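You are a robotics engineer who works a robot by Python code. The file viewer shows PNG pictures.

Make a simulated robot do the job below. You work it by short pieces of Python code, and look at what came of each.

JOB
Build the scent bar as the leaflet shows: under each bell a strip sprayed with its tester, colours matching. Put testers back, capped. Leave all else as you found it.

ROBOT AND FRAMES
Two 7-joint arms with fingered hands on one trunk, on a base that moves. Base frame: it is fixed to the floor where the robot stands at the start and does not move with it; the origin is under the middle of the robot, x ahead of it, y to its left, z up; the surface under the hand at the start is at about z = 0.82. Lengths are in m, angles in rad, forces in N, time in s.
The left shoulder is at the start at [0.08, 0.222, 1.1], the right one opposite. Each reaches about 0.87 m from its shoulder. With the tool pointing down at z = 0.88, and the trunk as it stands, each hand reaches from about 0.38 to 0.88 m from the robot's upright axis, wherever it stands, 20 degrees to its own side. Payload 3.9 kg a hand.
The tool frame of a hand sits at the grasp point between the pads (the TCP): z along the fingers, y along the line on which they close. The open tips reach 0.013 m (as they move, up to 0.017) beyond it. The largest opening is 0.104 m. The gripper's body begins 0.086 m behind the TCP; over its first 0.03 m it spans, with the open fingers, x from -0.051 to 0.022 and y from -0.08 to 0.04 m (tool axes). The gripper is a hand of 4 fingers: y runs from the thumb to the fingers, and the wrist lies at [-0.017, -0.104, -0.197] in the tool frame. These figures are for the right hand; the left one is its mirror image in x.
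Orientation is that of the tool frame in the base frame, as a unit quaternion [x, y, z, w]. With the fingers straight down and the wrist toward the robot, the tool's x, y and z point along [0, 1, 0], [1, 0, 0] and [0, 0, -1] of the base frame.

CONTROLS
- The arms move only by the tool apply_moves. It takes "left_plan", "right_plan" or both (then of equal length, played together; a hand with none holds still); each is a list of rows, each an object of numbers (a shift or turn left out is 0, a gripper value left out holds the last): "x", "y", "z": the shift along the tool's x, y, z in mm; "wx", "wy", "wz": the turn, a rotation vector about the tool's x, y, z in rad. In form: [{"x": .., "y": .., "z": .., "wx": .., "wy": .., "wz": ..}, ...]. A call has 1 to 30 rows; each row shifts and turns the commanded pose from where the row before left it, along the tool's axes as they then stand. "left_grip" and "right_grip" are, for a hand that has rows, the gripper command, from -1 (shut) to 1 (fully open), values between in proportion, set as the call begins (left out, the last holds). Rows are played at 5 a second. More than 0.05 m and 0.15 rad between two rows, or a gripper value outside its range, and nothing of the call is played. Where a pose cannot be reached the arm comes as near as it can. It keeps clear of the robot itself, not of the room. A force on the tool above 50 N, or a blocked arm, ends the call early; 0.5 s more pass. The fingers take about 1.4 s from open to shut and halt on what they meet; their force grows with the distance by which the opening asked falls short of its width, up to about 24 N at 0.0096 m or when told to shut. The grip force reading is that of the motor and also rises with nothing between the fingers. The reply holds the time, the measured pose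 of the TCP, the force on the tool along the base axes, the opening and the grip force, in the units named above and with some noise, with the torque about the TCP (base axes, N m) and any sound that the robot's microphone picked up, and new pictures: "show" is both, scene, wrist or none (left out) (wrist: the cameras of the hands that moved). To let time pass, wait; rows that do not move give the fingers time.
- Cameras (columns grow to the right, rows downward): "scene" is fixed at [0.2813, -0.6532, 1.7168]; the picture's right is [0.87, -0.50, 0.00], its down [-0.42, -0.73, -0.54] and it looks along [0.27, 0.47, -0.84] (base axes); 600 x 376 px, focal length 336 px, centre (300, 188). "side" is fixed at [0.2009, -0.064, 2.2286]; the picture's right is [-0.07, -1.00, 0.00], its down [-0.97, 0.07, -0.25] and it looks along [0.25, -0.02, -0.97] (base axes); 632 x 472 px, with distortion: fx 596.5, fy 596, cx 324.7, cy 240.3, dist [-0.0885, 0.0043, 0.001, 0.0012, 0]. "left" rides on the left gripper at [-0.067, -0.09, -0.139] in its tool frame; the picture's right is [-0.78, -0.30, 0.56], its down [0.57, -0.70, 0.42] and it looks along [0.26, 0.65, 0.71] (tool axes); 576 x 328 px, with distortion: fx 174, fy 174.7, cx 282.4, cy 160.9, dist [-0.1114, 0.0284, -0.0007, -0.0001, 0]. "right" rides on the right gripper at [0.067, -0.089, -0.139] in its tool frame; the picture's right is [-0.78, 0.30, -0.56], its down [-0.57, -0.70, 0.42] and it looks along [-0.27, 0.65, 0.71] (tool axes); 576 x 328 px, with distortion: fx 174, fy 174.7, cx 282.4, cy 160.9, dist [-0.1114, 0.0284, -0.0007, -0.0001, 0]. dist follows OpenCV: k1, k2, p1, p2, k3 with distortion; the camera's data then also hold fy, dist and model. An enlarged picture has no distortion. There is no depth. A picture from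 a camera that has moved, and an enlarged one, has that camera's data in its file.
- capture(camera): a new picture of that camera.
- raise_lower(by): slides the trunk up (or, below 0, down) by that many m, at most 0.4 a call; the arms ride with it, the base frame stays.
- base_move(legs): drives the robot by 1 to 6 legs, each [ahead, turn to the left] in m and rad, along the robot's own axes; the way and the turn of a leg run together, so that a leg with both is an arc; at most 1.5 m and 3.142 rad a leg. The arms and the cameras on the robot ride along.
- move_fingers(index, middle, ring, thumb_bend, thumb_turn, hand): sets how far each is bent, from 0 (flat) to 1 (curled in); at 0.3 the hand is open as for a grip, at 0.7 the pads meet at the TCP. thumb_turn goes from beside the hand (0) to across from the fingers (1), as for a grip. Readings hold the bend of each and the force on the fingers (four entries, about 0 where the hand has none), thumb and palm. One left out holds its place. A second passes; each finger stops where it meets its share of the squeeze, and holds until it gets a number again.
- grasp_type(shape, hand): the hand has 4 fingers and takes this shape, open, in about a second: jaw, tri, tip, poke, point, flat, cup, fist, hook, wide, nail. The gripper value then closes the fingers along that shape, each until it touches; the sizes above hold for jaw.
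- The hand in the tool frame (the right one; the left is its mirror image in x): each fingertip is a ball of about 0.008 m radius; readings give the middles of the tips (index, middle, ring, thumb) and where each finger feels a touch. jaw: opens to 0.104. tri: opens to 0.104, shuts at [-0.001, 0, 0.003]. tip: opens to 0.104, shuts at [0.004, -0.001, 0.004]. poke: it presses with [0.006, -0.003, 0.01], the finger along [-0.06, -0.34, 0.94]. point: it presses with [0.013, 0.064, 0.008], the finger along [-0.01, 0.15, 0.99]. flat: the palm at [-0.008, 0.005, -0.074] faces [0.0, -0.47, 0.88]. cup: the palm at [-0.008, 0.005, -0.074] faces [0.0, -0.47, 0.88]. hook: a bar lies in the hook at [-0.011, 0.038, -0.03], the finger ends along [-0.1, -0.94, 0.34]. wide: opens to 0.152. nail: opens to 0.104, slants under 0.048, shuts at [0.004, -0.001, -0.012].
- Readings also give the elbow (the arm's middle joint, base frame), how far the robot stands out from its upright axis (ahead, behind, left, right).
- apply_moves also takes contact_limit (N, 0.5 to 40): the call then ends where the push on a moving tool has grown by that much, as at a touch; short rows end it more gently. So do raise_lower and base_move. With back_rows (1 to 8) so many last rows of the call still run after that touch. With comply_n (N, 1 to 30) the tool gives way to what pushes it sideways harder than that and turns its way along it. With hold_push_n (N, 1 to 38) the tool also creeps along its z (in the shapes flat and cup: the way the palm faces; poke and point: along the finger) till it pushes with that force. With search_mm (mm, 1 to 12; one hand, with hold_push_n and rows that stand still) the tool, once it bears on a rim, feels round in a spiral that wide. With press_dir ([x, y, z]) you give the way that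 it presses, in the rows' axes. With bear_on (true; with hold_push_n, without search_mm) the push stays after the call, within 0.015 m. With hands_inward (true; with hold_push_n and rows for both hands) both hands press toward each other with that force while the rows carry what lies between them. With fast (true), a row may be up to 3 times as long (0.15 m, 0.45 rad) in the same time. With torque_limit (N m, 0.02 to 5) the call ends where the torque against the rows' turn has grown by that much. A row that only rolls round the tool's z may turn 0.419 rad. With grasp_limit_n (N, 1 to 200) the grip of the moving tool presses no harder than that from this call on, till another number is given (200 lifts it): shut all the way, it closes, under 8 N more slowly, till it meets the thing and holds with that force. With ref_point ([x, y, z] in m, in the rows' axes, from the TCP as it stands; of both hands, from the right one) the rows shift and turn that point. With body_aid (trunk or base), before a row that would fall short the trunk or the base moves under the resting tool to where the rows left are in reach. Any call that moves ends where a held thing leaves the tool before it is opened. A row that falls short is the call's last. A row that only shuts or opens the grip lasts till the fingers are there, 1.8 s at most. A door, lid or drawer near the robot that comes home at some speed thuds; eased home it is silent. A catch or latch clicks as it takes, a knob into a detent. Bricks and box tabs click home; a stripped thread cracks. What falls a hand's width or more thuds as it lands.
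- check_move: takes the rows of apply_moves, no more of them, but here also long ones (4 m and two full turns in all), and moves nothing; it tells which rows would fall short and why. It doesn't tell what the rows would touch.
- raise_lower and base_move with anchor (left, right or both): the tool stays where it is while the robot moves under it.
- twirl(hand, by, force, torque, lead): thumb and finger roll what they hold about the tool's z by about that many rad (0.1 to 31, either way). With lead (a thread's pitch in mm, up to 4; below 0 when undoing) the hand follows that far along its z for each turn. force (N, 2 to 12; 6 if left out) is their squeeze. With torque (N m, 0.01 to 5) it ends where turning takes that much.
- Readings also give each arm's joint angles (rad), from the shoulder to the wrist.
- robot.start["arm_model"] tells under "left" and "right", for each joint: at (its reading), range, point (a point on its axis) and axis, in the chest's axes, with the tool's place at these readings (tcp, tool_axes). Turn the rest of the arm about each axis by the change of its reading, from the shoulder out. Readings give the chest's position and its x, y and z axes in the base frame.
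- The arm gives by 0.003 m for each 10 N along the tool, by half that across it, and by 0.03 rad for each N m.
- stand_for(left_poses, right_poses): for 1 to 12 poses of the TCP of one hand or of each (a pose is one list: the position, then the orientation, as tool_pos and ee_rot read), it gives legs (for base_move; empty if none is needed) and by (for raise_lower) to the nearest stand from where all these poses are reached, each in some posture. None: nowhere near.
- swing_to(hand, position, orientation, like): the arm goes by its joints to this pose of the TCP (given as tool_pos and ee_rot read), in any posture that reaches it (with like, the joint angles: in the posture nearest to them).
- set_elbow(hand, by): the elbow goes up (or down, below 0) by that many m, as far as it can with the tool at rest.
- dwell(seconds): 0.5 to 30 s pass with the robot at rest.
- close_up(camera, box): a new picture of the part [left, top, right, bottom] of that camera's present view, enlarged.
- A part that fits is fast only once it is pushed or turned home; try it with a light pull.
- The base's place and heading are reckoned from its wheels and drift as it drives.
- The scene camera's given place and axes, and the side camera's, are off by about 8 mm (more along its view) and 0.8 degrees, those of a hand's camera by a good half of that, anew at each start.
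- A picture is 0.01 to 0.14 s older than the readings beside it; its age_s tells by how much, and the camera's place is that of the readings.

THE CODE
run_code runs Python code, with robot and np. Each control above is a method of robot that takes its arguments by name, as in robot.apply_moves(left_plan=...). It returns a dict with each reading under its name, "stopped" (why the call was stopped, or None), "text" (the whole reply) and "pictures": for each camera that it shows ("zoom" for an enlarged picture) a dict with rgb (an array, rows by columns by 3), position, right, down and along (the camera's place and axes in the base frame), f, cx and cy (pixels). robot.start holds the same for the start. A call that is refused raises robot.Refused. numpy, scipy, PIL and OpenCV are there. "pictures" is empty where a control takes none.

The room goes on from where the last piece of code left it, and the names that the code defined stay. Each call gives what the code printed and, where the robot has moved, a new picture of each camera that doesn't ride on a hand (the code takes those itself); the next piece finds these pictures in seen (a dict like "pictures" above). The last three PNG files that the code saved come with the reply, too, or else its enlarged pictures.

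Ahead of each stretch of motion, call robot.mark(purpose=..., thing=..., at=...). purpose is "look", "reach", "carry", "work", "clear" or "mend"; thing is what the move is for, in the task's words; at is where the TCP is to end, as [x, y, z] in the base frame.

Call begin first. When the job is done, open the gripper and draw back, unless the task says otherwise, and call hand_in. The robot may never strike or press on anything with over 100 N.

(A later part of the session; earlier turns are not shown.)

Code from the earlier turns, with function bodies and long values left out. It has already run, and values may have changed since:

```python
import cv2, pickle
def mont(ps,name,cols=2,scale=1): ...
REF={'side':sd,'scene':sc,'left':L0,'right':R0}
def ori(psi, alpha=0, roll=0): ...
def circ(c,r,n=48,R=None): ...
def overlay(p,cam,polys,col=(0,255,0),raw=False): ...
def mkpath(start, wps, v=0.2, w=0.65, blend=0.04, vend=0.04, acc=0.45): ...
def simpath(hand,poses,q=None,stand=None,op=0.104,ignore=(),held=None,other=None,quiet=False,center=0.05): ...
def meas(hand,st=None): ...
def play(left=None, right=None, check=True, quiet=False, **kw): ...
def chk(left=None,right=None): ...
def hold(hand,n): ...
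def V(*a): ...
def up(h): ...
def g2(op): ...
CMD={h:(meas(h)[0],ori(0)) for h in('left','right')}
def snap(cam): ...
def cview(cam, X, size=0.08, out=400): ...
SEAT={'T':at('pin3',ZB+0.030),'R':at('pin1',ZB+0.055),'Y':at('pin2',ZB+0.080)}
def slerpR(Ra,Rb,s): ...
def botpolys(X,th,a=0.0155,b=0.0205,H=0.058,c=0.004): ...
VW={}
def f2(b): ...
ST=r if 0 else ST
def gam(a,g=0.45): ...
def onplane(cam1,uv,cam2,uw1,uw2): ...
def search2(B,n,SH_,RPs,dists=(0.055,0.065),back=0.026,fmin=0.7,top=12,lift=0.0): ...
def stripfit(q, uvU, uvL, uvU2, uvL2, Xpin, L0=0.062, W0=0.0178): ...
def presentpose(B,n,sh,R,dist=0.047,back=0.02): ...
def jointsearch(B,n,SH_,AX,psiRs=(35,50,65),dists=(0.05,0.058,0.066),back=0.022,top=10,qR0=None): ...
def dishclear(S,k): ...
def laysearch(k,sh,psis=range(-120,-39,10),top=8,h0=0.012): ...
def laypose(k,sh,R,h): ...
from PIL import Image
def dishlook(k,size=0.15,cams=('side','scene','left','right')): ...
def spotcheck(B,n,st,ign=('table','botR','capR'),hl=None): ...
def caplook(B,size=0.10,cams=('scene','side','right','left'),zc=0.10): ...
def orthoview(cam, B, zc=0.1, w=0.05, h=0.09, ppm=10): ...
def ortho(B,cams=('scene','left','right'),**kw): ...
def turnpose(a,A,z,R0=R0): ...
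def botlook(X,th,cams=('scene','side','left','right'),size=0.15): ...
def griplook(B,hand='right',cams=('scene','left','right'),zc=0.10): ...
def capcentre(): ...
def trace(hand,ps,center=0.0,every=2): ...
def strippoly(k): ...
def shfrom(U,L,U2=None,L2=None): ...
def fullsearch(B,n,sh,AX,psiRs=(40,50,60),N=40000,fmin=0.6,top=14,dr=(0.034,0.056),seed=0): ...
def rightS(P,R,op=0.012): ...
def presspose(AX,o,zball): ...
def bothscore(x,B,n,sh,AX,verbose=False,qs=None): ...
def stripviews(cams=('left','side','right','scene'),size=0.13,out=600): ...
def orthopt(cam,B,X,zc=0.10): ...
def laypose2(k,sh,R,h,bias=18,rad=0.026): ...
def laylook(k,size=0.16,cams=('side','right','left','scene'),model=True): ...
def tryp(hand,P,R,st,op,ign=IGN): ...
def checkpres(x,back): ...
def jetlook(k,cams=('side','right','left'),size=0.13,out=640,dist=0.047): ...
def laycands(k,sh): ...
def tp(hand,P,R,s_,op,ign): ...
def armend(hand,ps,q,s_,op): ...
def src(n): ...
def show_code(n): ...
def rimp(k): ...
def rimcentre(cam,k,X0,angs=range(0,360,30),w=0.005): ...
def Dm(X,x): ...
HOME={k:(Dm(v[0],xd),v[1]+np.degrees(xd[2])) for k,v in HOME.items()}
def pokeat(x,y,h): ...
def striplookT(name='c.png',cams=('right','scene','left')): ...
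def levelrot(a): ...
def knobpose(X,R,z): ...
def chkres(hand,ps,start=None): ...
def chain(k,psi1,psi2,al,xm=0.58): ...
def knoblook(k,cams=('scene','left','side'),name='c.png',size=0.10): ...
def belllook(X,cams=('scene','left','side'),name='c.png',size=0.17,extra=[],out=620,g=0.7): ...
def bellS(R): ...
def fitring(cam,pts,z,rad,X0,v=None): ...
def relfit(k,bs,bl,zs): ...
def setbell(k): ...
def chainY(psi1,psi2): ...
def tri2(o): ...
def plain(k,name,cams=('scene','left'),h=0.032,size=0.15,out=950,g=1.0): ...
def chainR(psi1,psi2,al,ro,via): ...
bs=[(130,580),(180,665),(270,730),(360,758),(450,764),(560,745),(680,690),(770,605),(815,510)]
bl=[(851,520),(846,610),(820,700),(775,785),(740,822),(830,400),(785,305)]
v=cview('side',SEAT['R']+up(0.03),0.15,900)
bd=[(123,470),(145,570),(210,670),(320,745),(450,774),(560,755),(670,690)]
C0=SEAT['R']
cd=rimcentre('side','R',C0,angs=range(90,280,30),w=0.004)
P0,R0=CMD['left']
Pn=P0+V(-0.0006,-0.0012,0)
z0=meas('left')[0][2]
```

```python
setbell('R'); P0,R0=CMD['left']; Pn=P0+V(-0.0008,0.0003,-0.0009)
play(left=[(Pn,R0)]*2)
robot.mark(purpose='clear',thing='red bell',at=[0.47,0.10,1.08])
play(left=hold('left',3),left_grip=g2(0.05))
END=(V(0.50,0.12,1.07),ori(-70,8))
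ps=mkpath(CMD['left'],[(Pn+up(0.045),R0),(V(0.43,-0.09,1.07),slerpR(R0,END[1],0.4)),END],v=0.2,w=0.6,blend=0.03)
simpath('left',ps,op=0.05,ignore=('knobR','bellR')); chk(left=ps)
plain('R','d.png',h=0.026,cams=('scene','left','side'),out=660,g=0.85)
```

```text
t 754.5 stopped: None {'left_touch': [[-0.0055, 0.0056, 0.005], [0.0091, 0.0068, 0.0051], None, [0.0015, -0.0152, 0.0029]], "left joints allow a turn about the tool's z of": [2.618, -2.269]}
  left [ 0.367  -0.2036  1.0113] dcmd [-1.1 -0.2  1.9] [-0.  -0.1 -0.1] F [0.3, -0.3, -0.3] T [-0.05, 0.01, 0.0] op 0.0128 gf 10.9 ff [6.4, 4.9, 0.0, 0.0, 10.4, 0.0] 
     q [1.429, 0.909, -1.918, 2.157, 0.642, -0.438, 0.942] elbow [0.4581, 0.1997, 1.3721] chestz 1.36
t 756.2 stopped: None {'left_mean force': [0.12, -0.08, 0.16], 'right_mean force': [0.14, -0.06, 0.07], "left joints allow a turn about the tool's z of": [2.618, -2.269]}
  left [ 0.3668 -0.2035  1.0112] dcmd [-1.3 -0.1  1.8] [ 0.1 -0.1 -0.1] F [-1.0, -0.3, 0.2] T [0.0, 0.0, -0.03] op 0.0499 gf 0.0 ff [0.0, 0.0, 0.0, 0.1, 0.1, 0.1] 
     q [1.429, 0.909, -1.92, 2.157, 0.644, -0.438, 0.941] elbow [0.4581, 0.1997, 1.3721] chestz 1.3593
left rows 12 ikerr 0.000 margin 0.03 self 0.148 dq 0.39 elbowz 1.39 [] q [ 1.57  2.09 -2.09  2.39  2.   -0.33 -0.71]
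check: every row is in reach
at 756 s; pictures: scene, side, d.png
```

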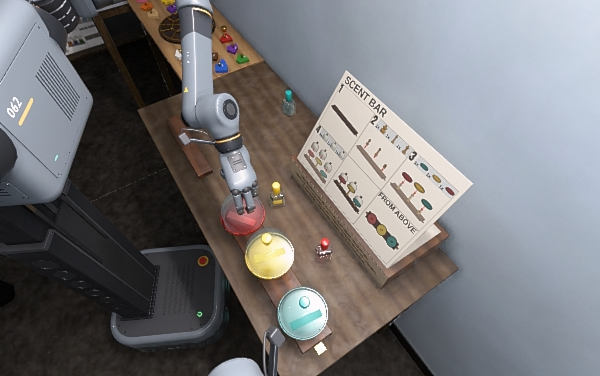

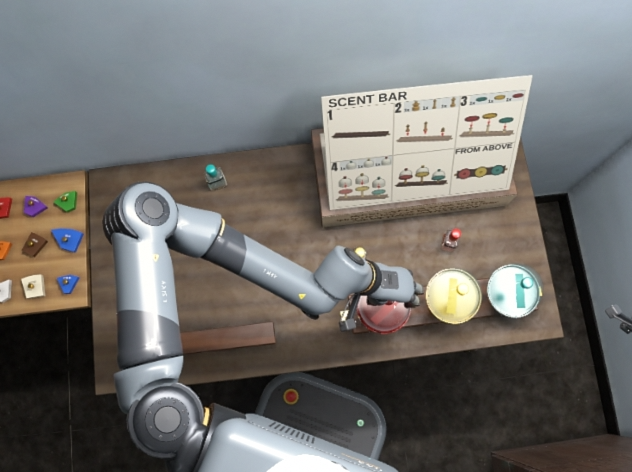

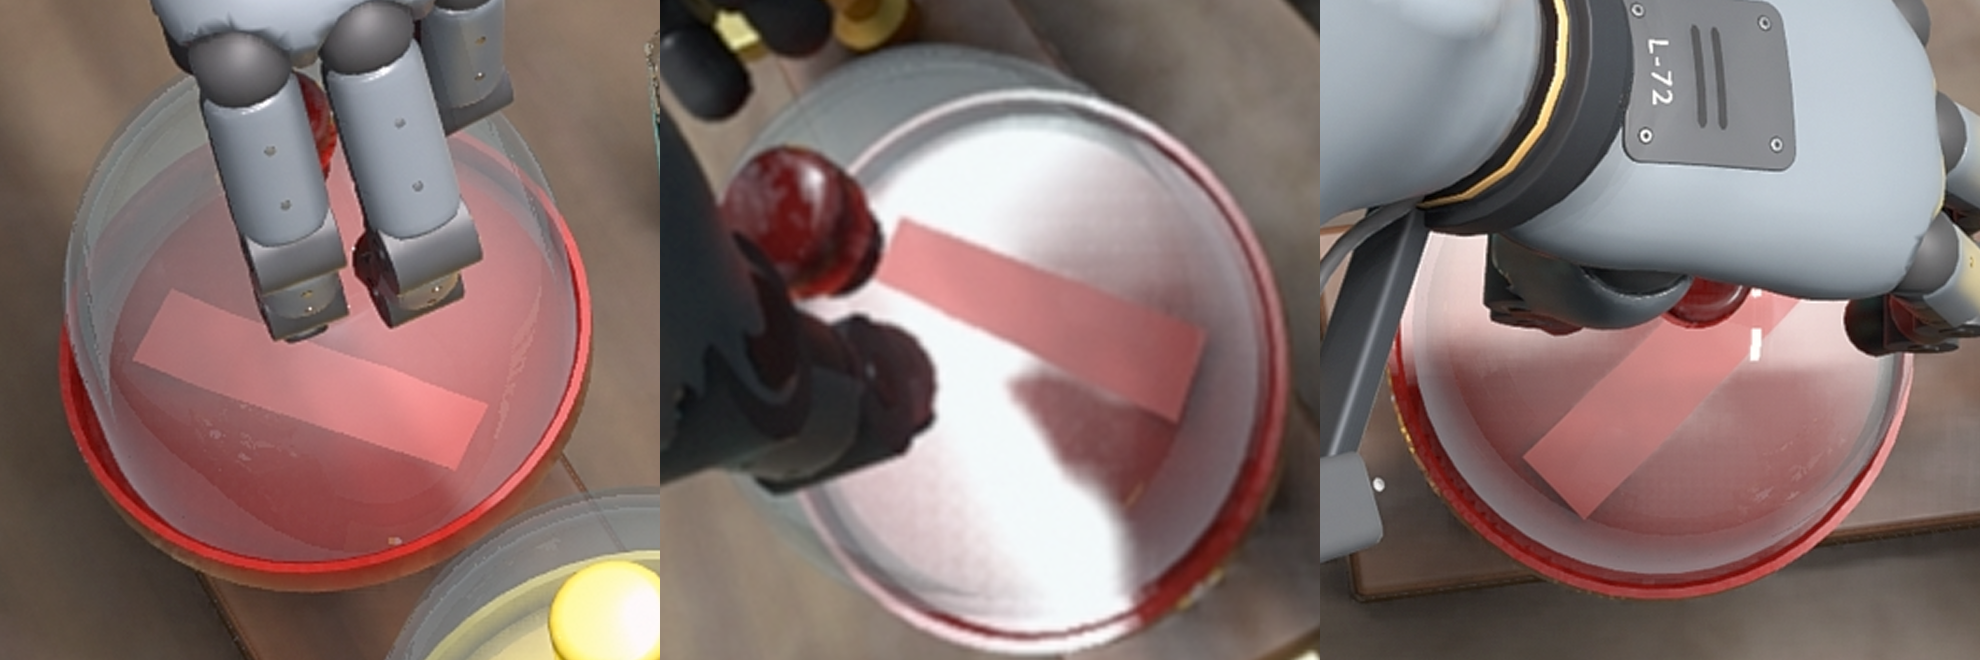

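```python
END=(V(0.53,0.10,1.06),ori(-82,4))
ps=mkpath(CMD['left'],[(Pn+up(0.045),R0),(V(0.44,-0.09,1.062),slerpR(R0,END[1],0.4)),END],v=0.2,w=0.6,blend=0.03)
simpath('left',ps,op=0.08,ignore=('knobR','bellR')); chk(left=ps)
robot.mark(purpose='clear',thing='red bell',at=END[0].tolist())
play(left=ps,left_grip=g2(0.08))
ims=[]
for cam in('scene','side'):
    snap(cam)
    for k in 'RYT':
        X=SEAT[k]+up(0.016); v=cview(cam,X+up(0.045),0.17,640); VW['f',k,cam]=v; w_=dict(v); w_['rgb']=gam(v['rgb'],0.95); ims.append(overlay(w_,cam,[circ(X+up(0.1027),0.012,24)]))
mont(ims,'e.png',3,1)
ims=[]
for cam in('scene','side'):
    for k in 'RYT':
        X=HOME[k][0]; v=cview(cam,X+up(0.05),0.15,500); w_=dict(v); w_['rgb']=gam(v['rgb'],0.75); ims.append(overlay(w_,cam,botpolys(X,HOME[k][1])))
mont(ims,'f.png',3,1)
```

```text
left rows 12 ikerr 0.000 margin 0.13 self 0.148 dq 0.30 elbowz 1.39 [] q [ 1.34  1.86 -1.75  2.19  2.24 -0.49 -0.95]
check: every row is in reach
t 759.2 stopped: None {"left joints allow a turn about the tool's z of": [2.967, -0.175]}
  left [0.5289 0.0985 1.0625] dcmd [-1.1 -1.5  2.5] [-0.1  0.5 -0.1] F [0.3, 0.2, 0.4] T [-0.01, -0.02, 0.01] op 0.0808 gf 0.1 ff [0.0, 0.0, 0.0, 0.0, 0.0, 0.0] 
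     q [1.597, 1.845, -2.026, 2.187, 2.26, -0.48, -0.965] elbow [0.3123, 0.4041, 1.4529] chestz 1.3596
at 759 s; pictures: scene, side, e.png, f.png
```

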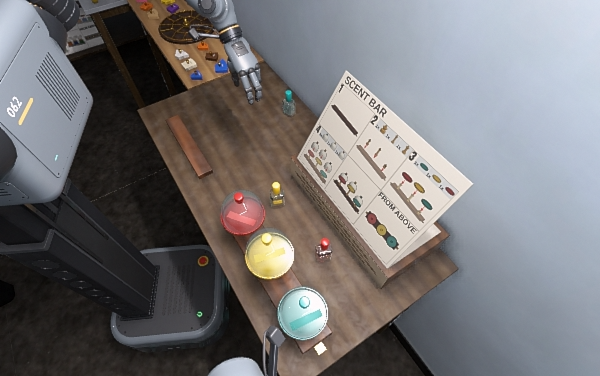

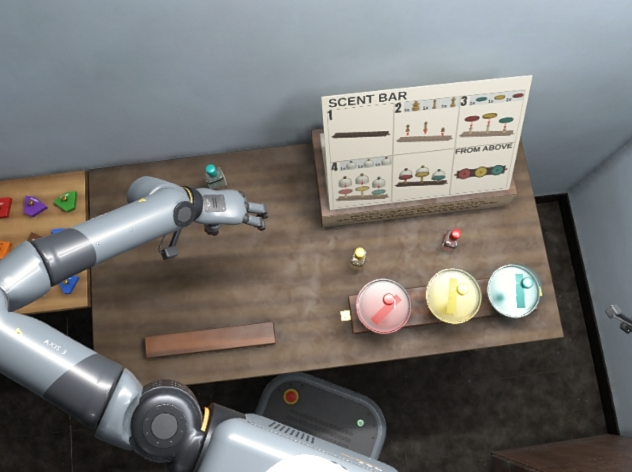

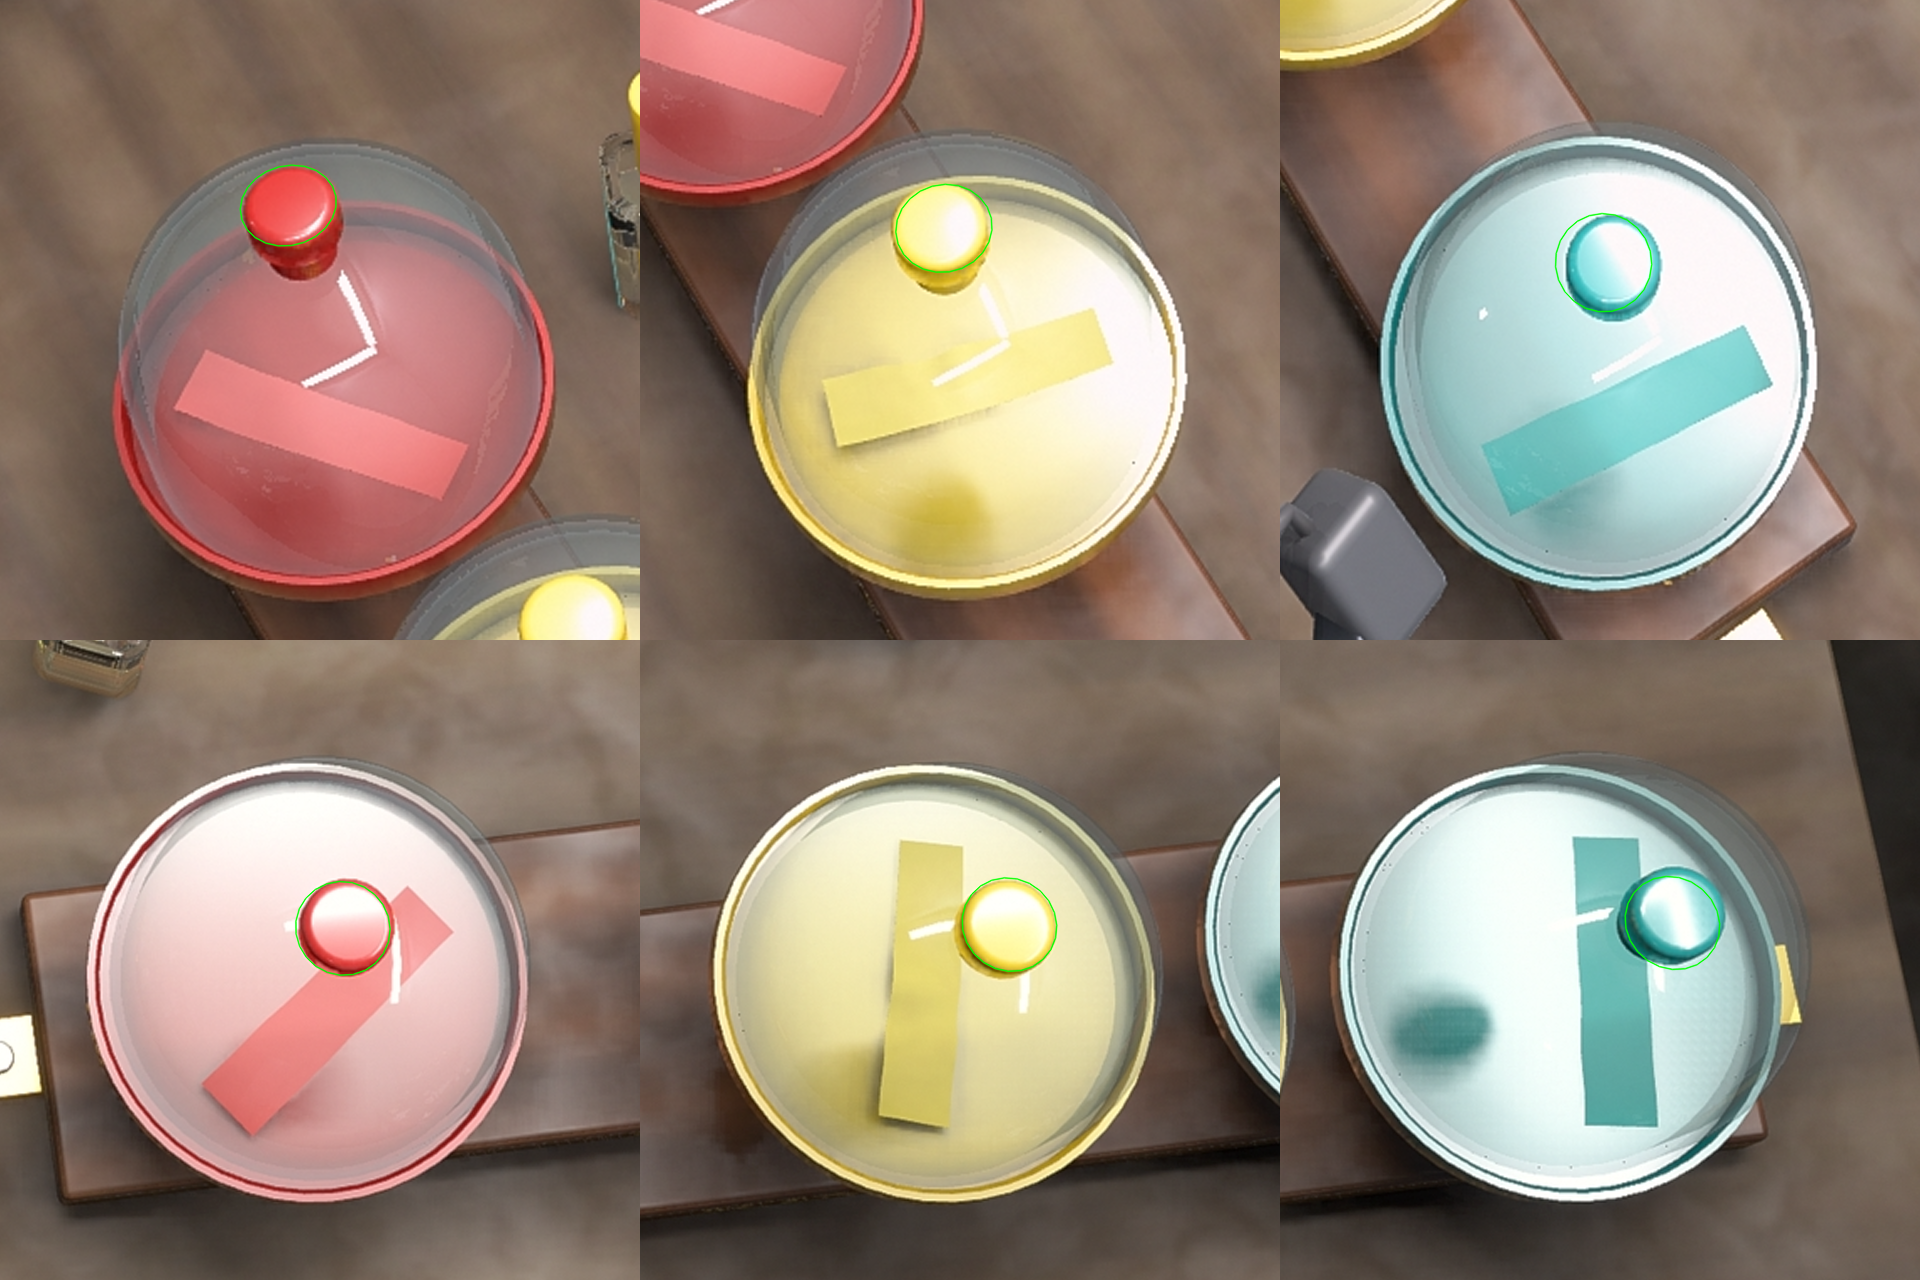

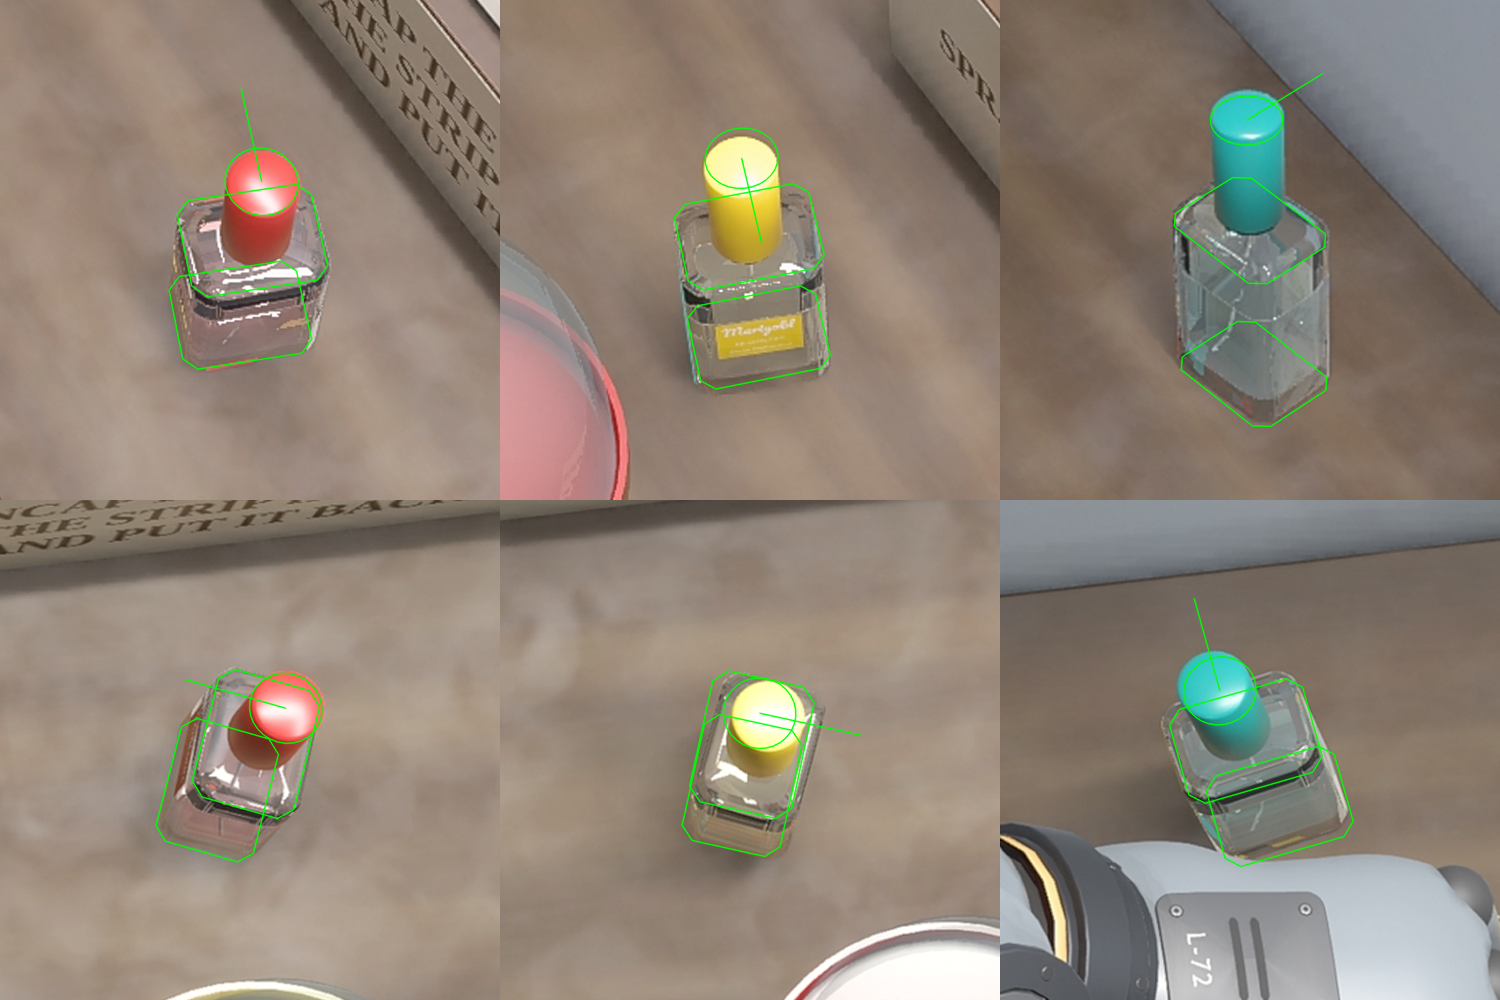

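```python
p0=robot.start['pictures']; print(p0.keys())
a=snap('side'); b=snap('scene')
s0=p0['side']['rgb'] if 'side' in p0 else None
ims=[]
if s0 is not None: ims+= [cv2.resize(s0,(948,708)),cv2.resize(REF['side']['rgb'],(948,708))]
else: ims+=[cv2.resize(p0['scene']['rgb'],(960,602)),cv2.resize(REF['scene']['rgb'],(960,602))]
mont(ims,'g.png',2,1)
v=cview('side',V(0.70,-0.30,1.04),0.46,1000); snap('left'); w=cview('left',V(0.378,-0.35,0.93),0.36,1000)
mont([v['rgb'],gam(w['rgb'],0.8)],'h.png',2,1)
print(ST['left_opening'],ST['right_opening'],ST['left_tool_pos'],ST['right_tool_pos'])
```

```text
dict_keys(['scene', 'right', 'left', 'side'])
0.0808 0.0444 [0.5289, 0.0985, 1.0625] [0.3, -0.691, 1.0487]
at 759 s; pictures: g.png, h.png
```

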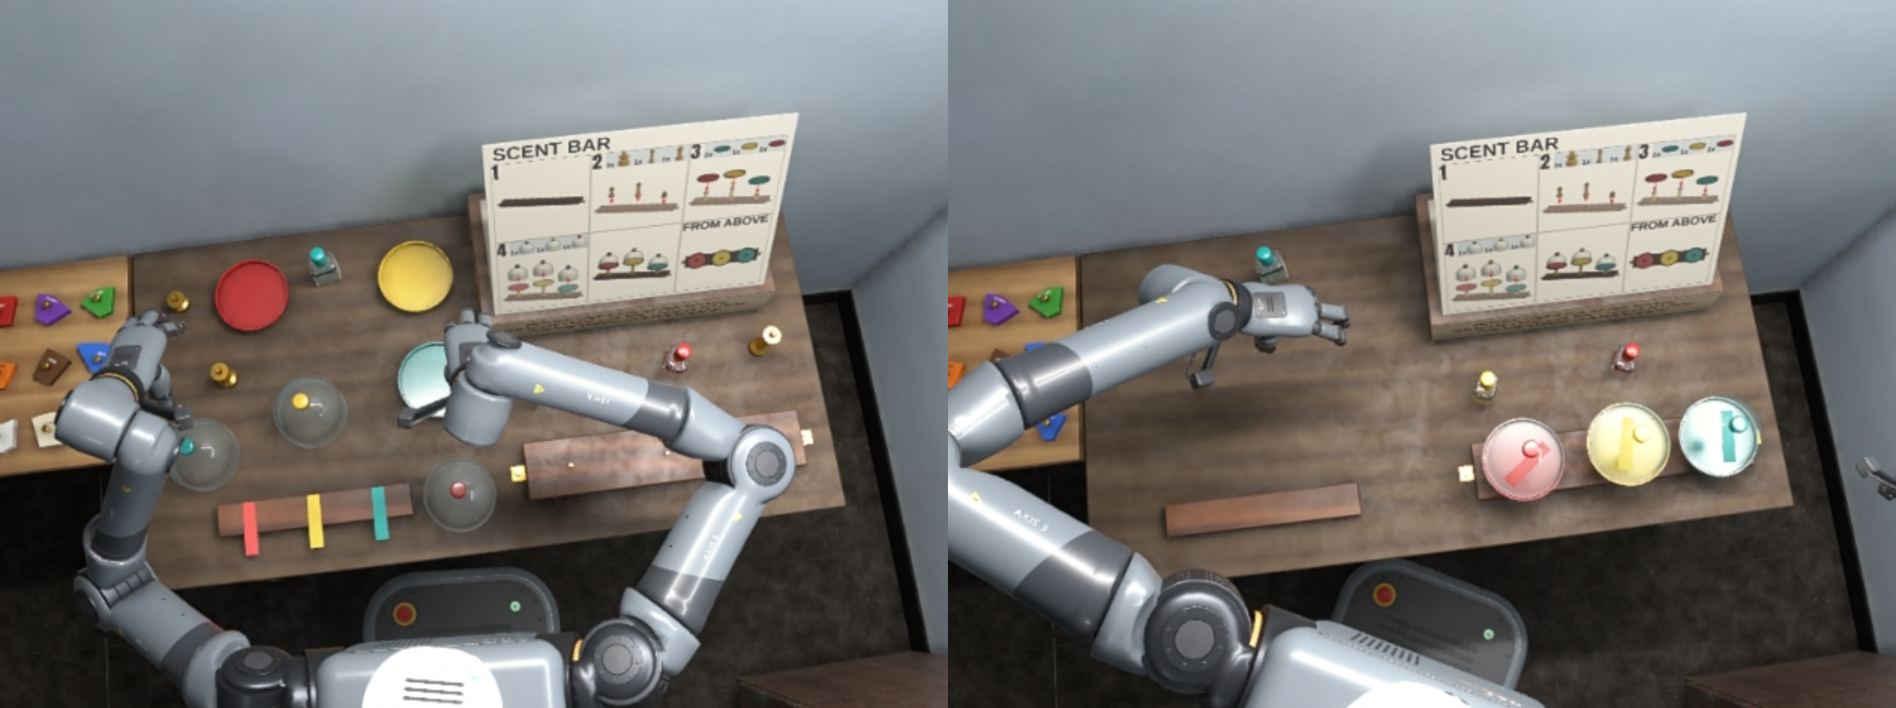

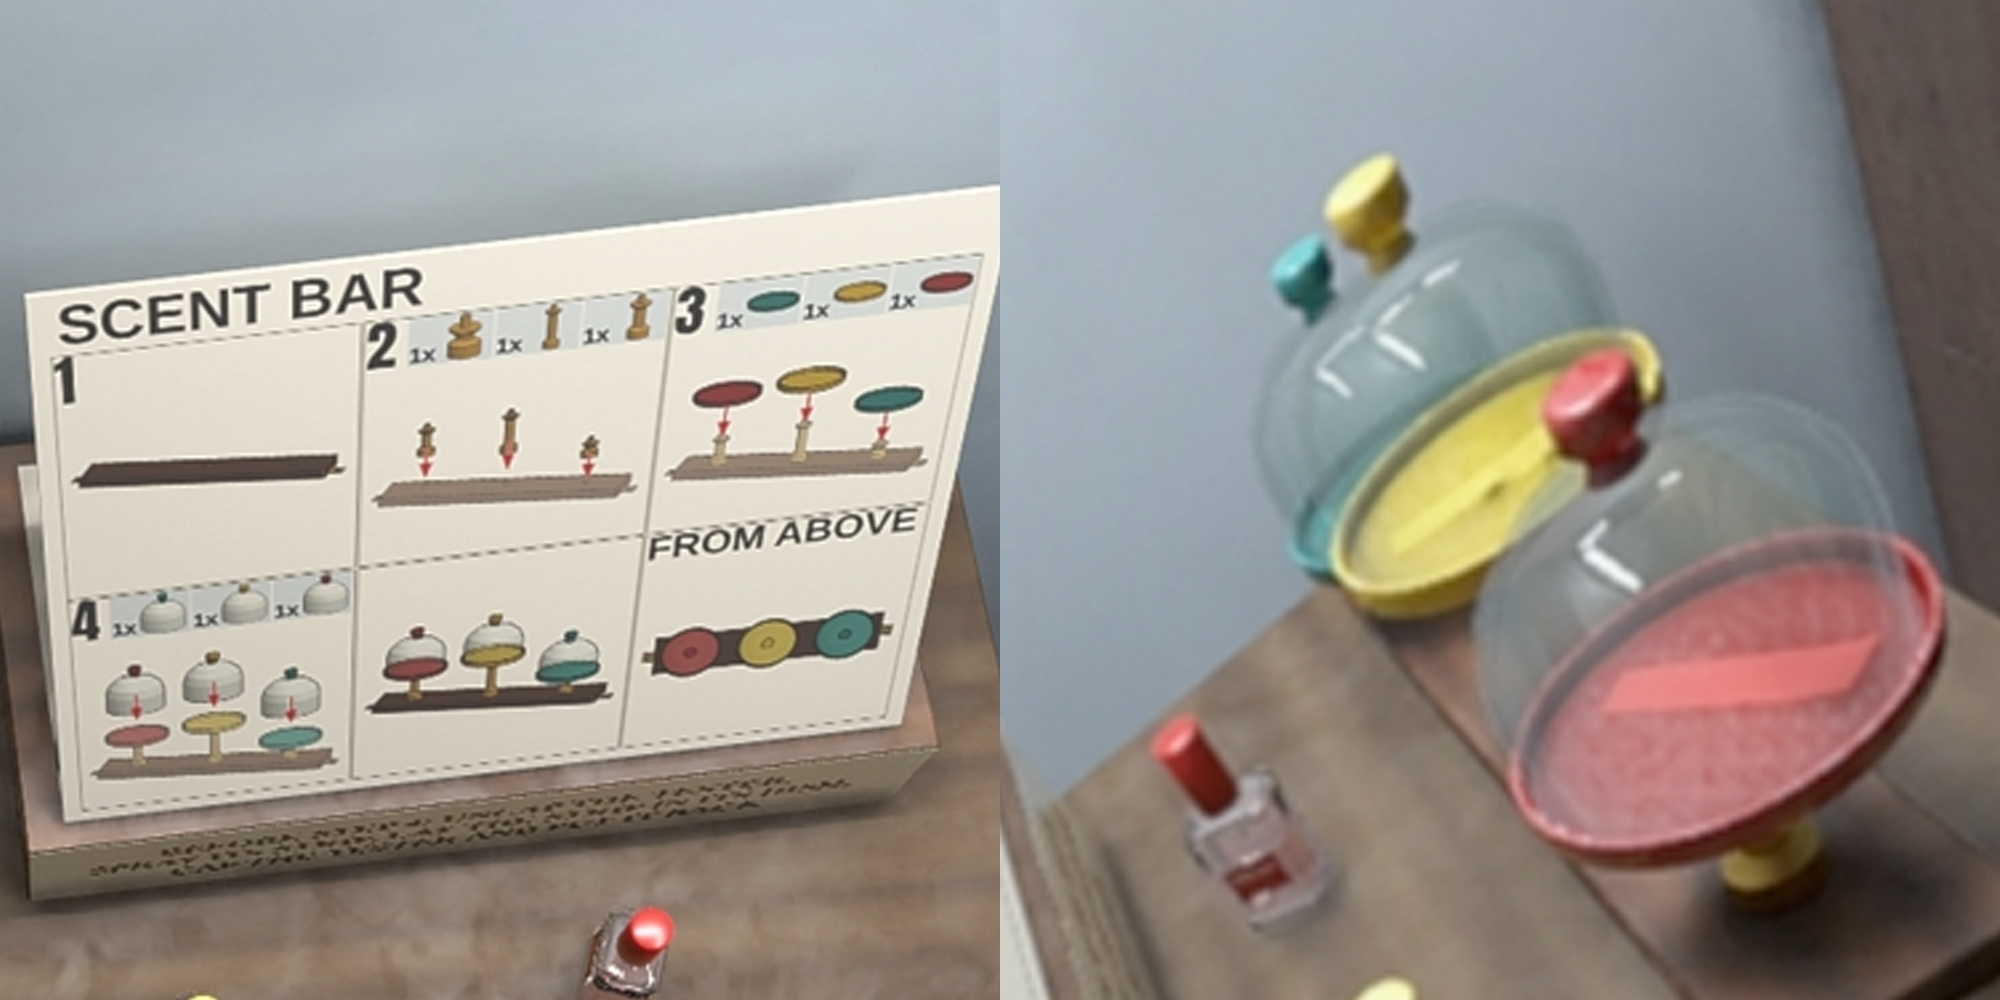

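Request:
hand_in()

```text
Handed in.
```

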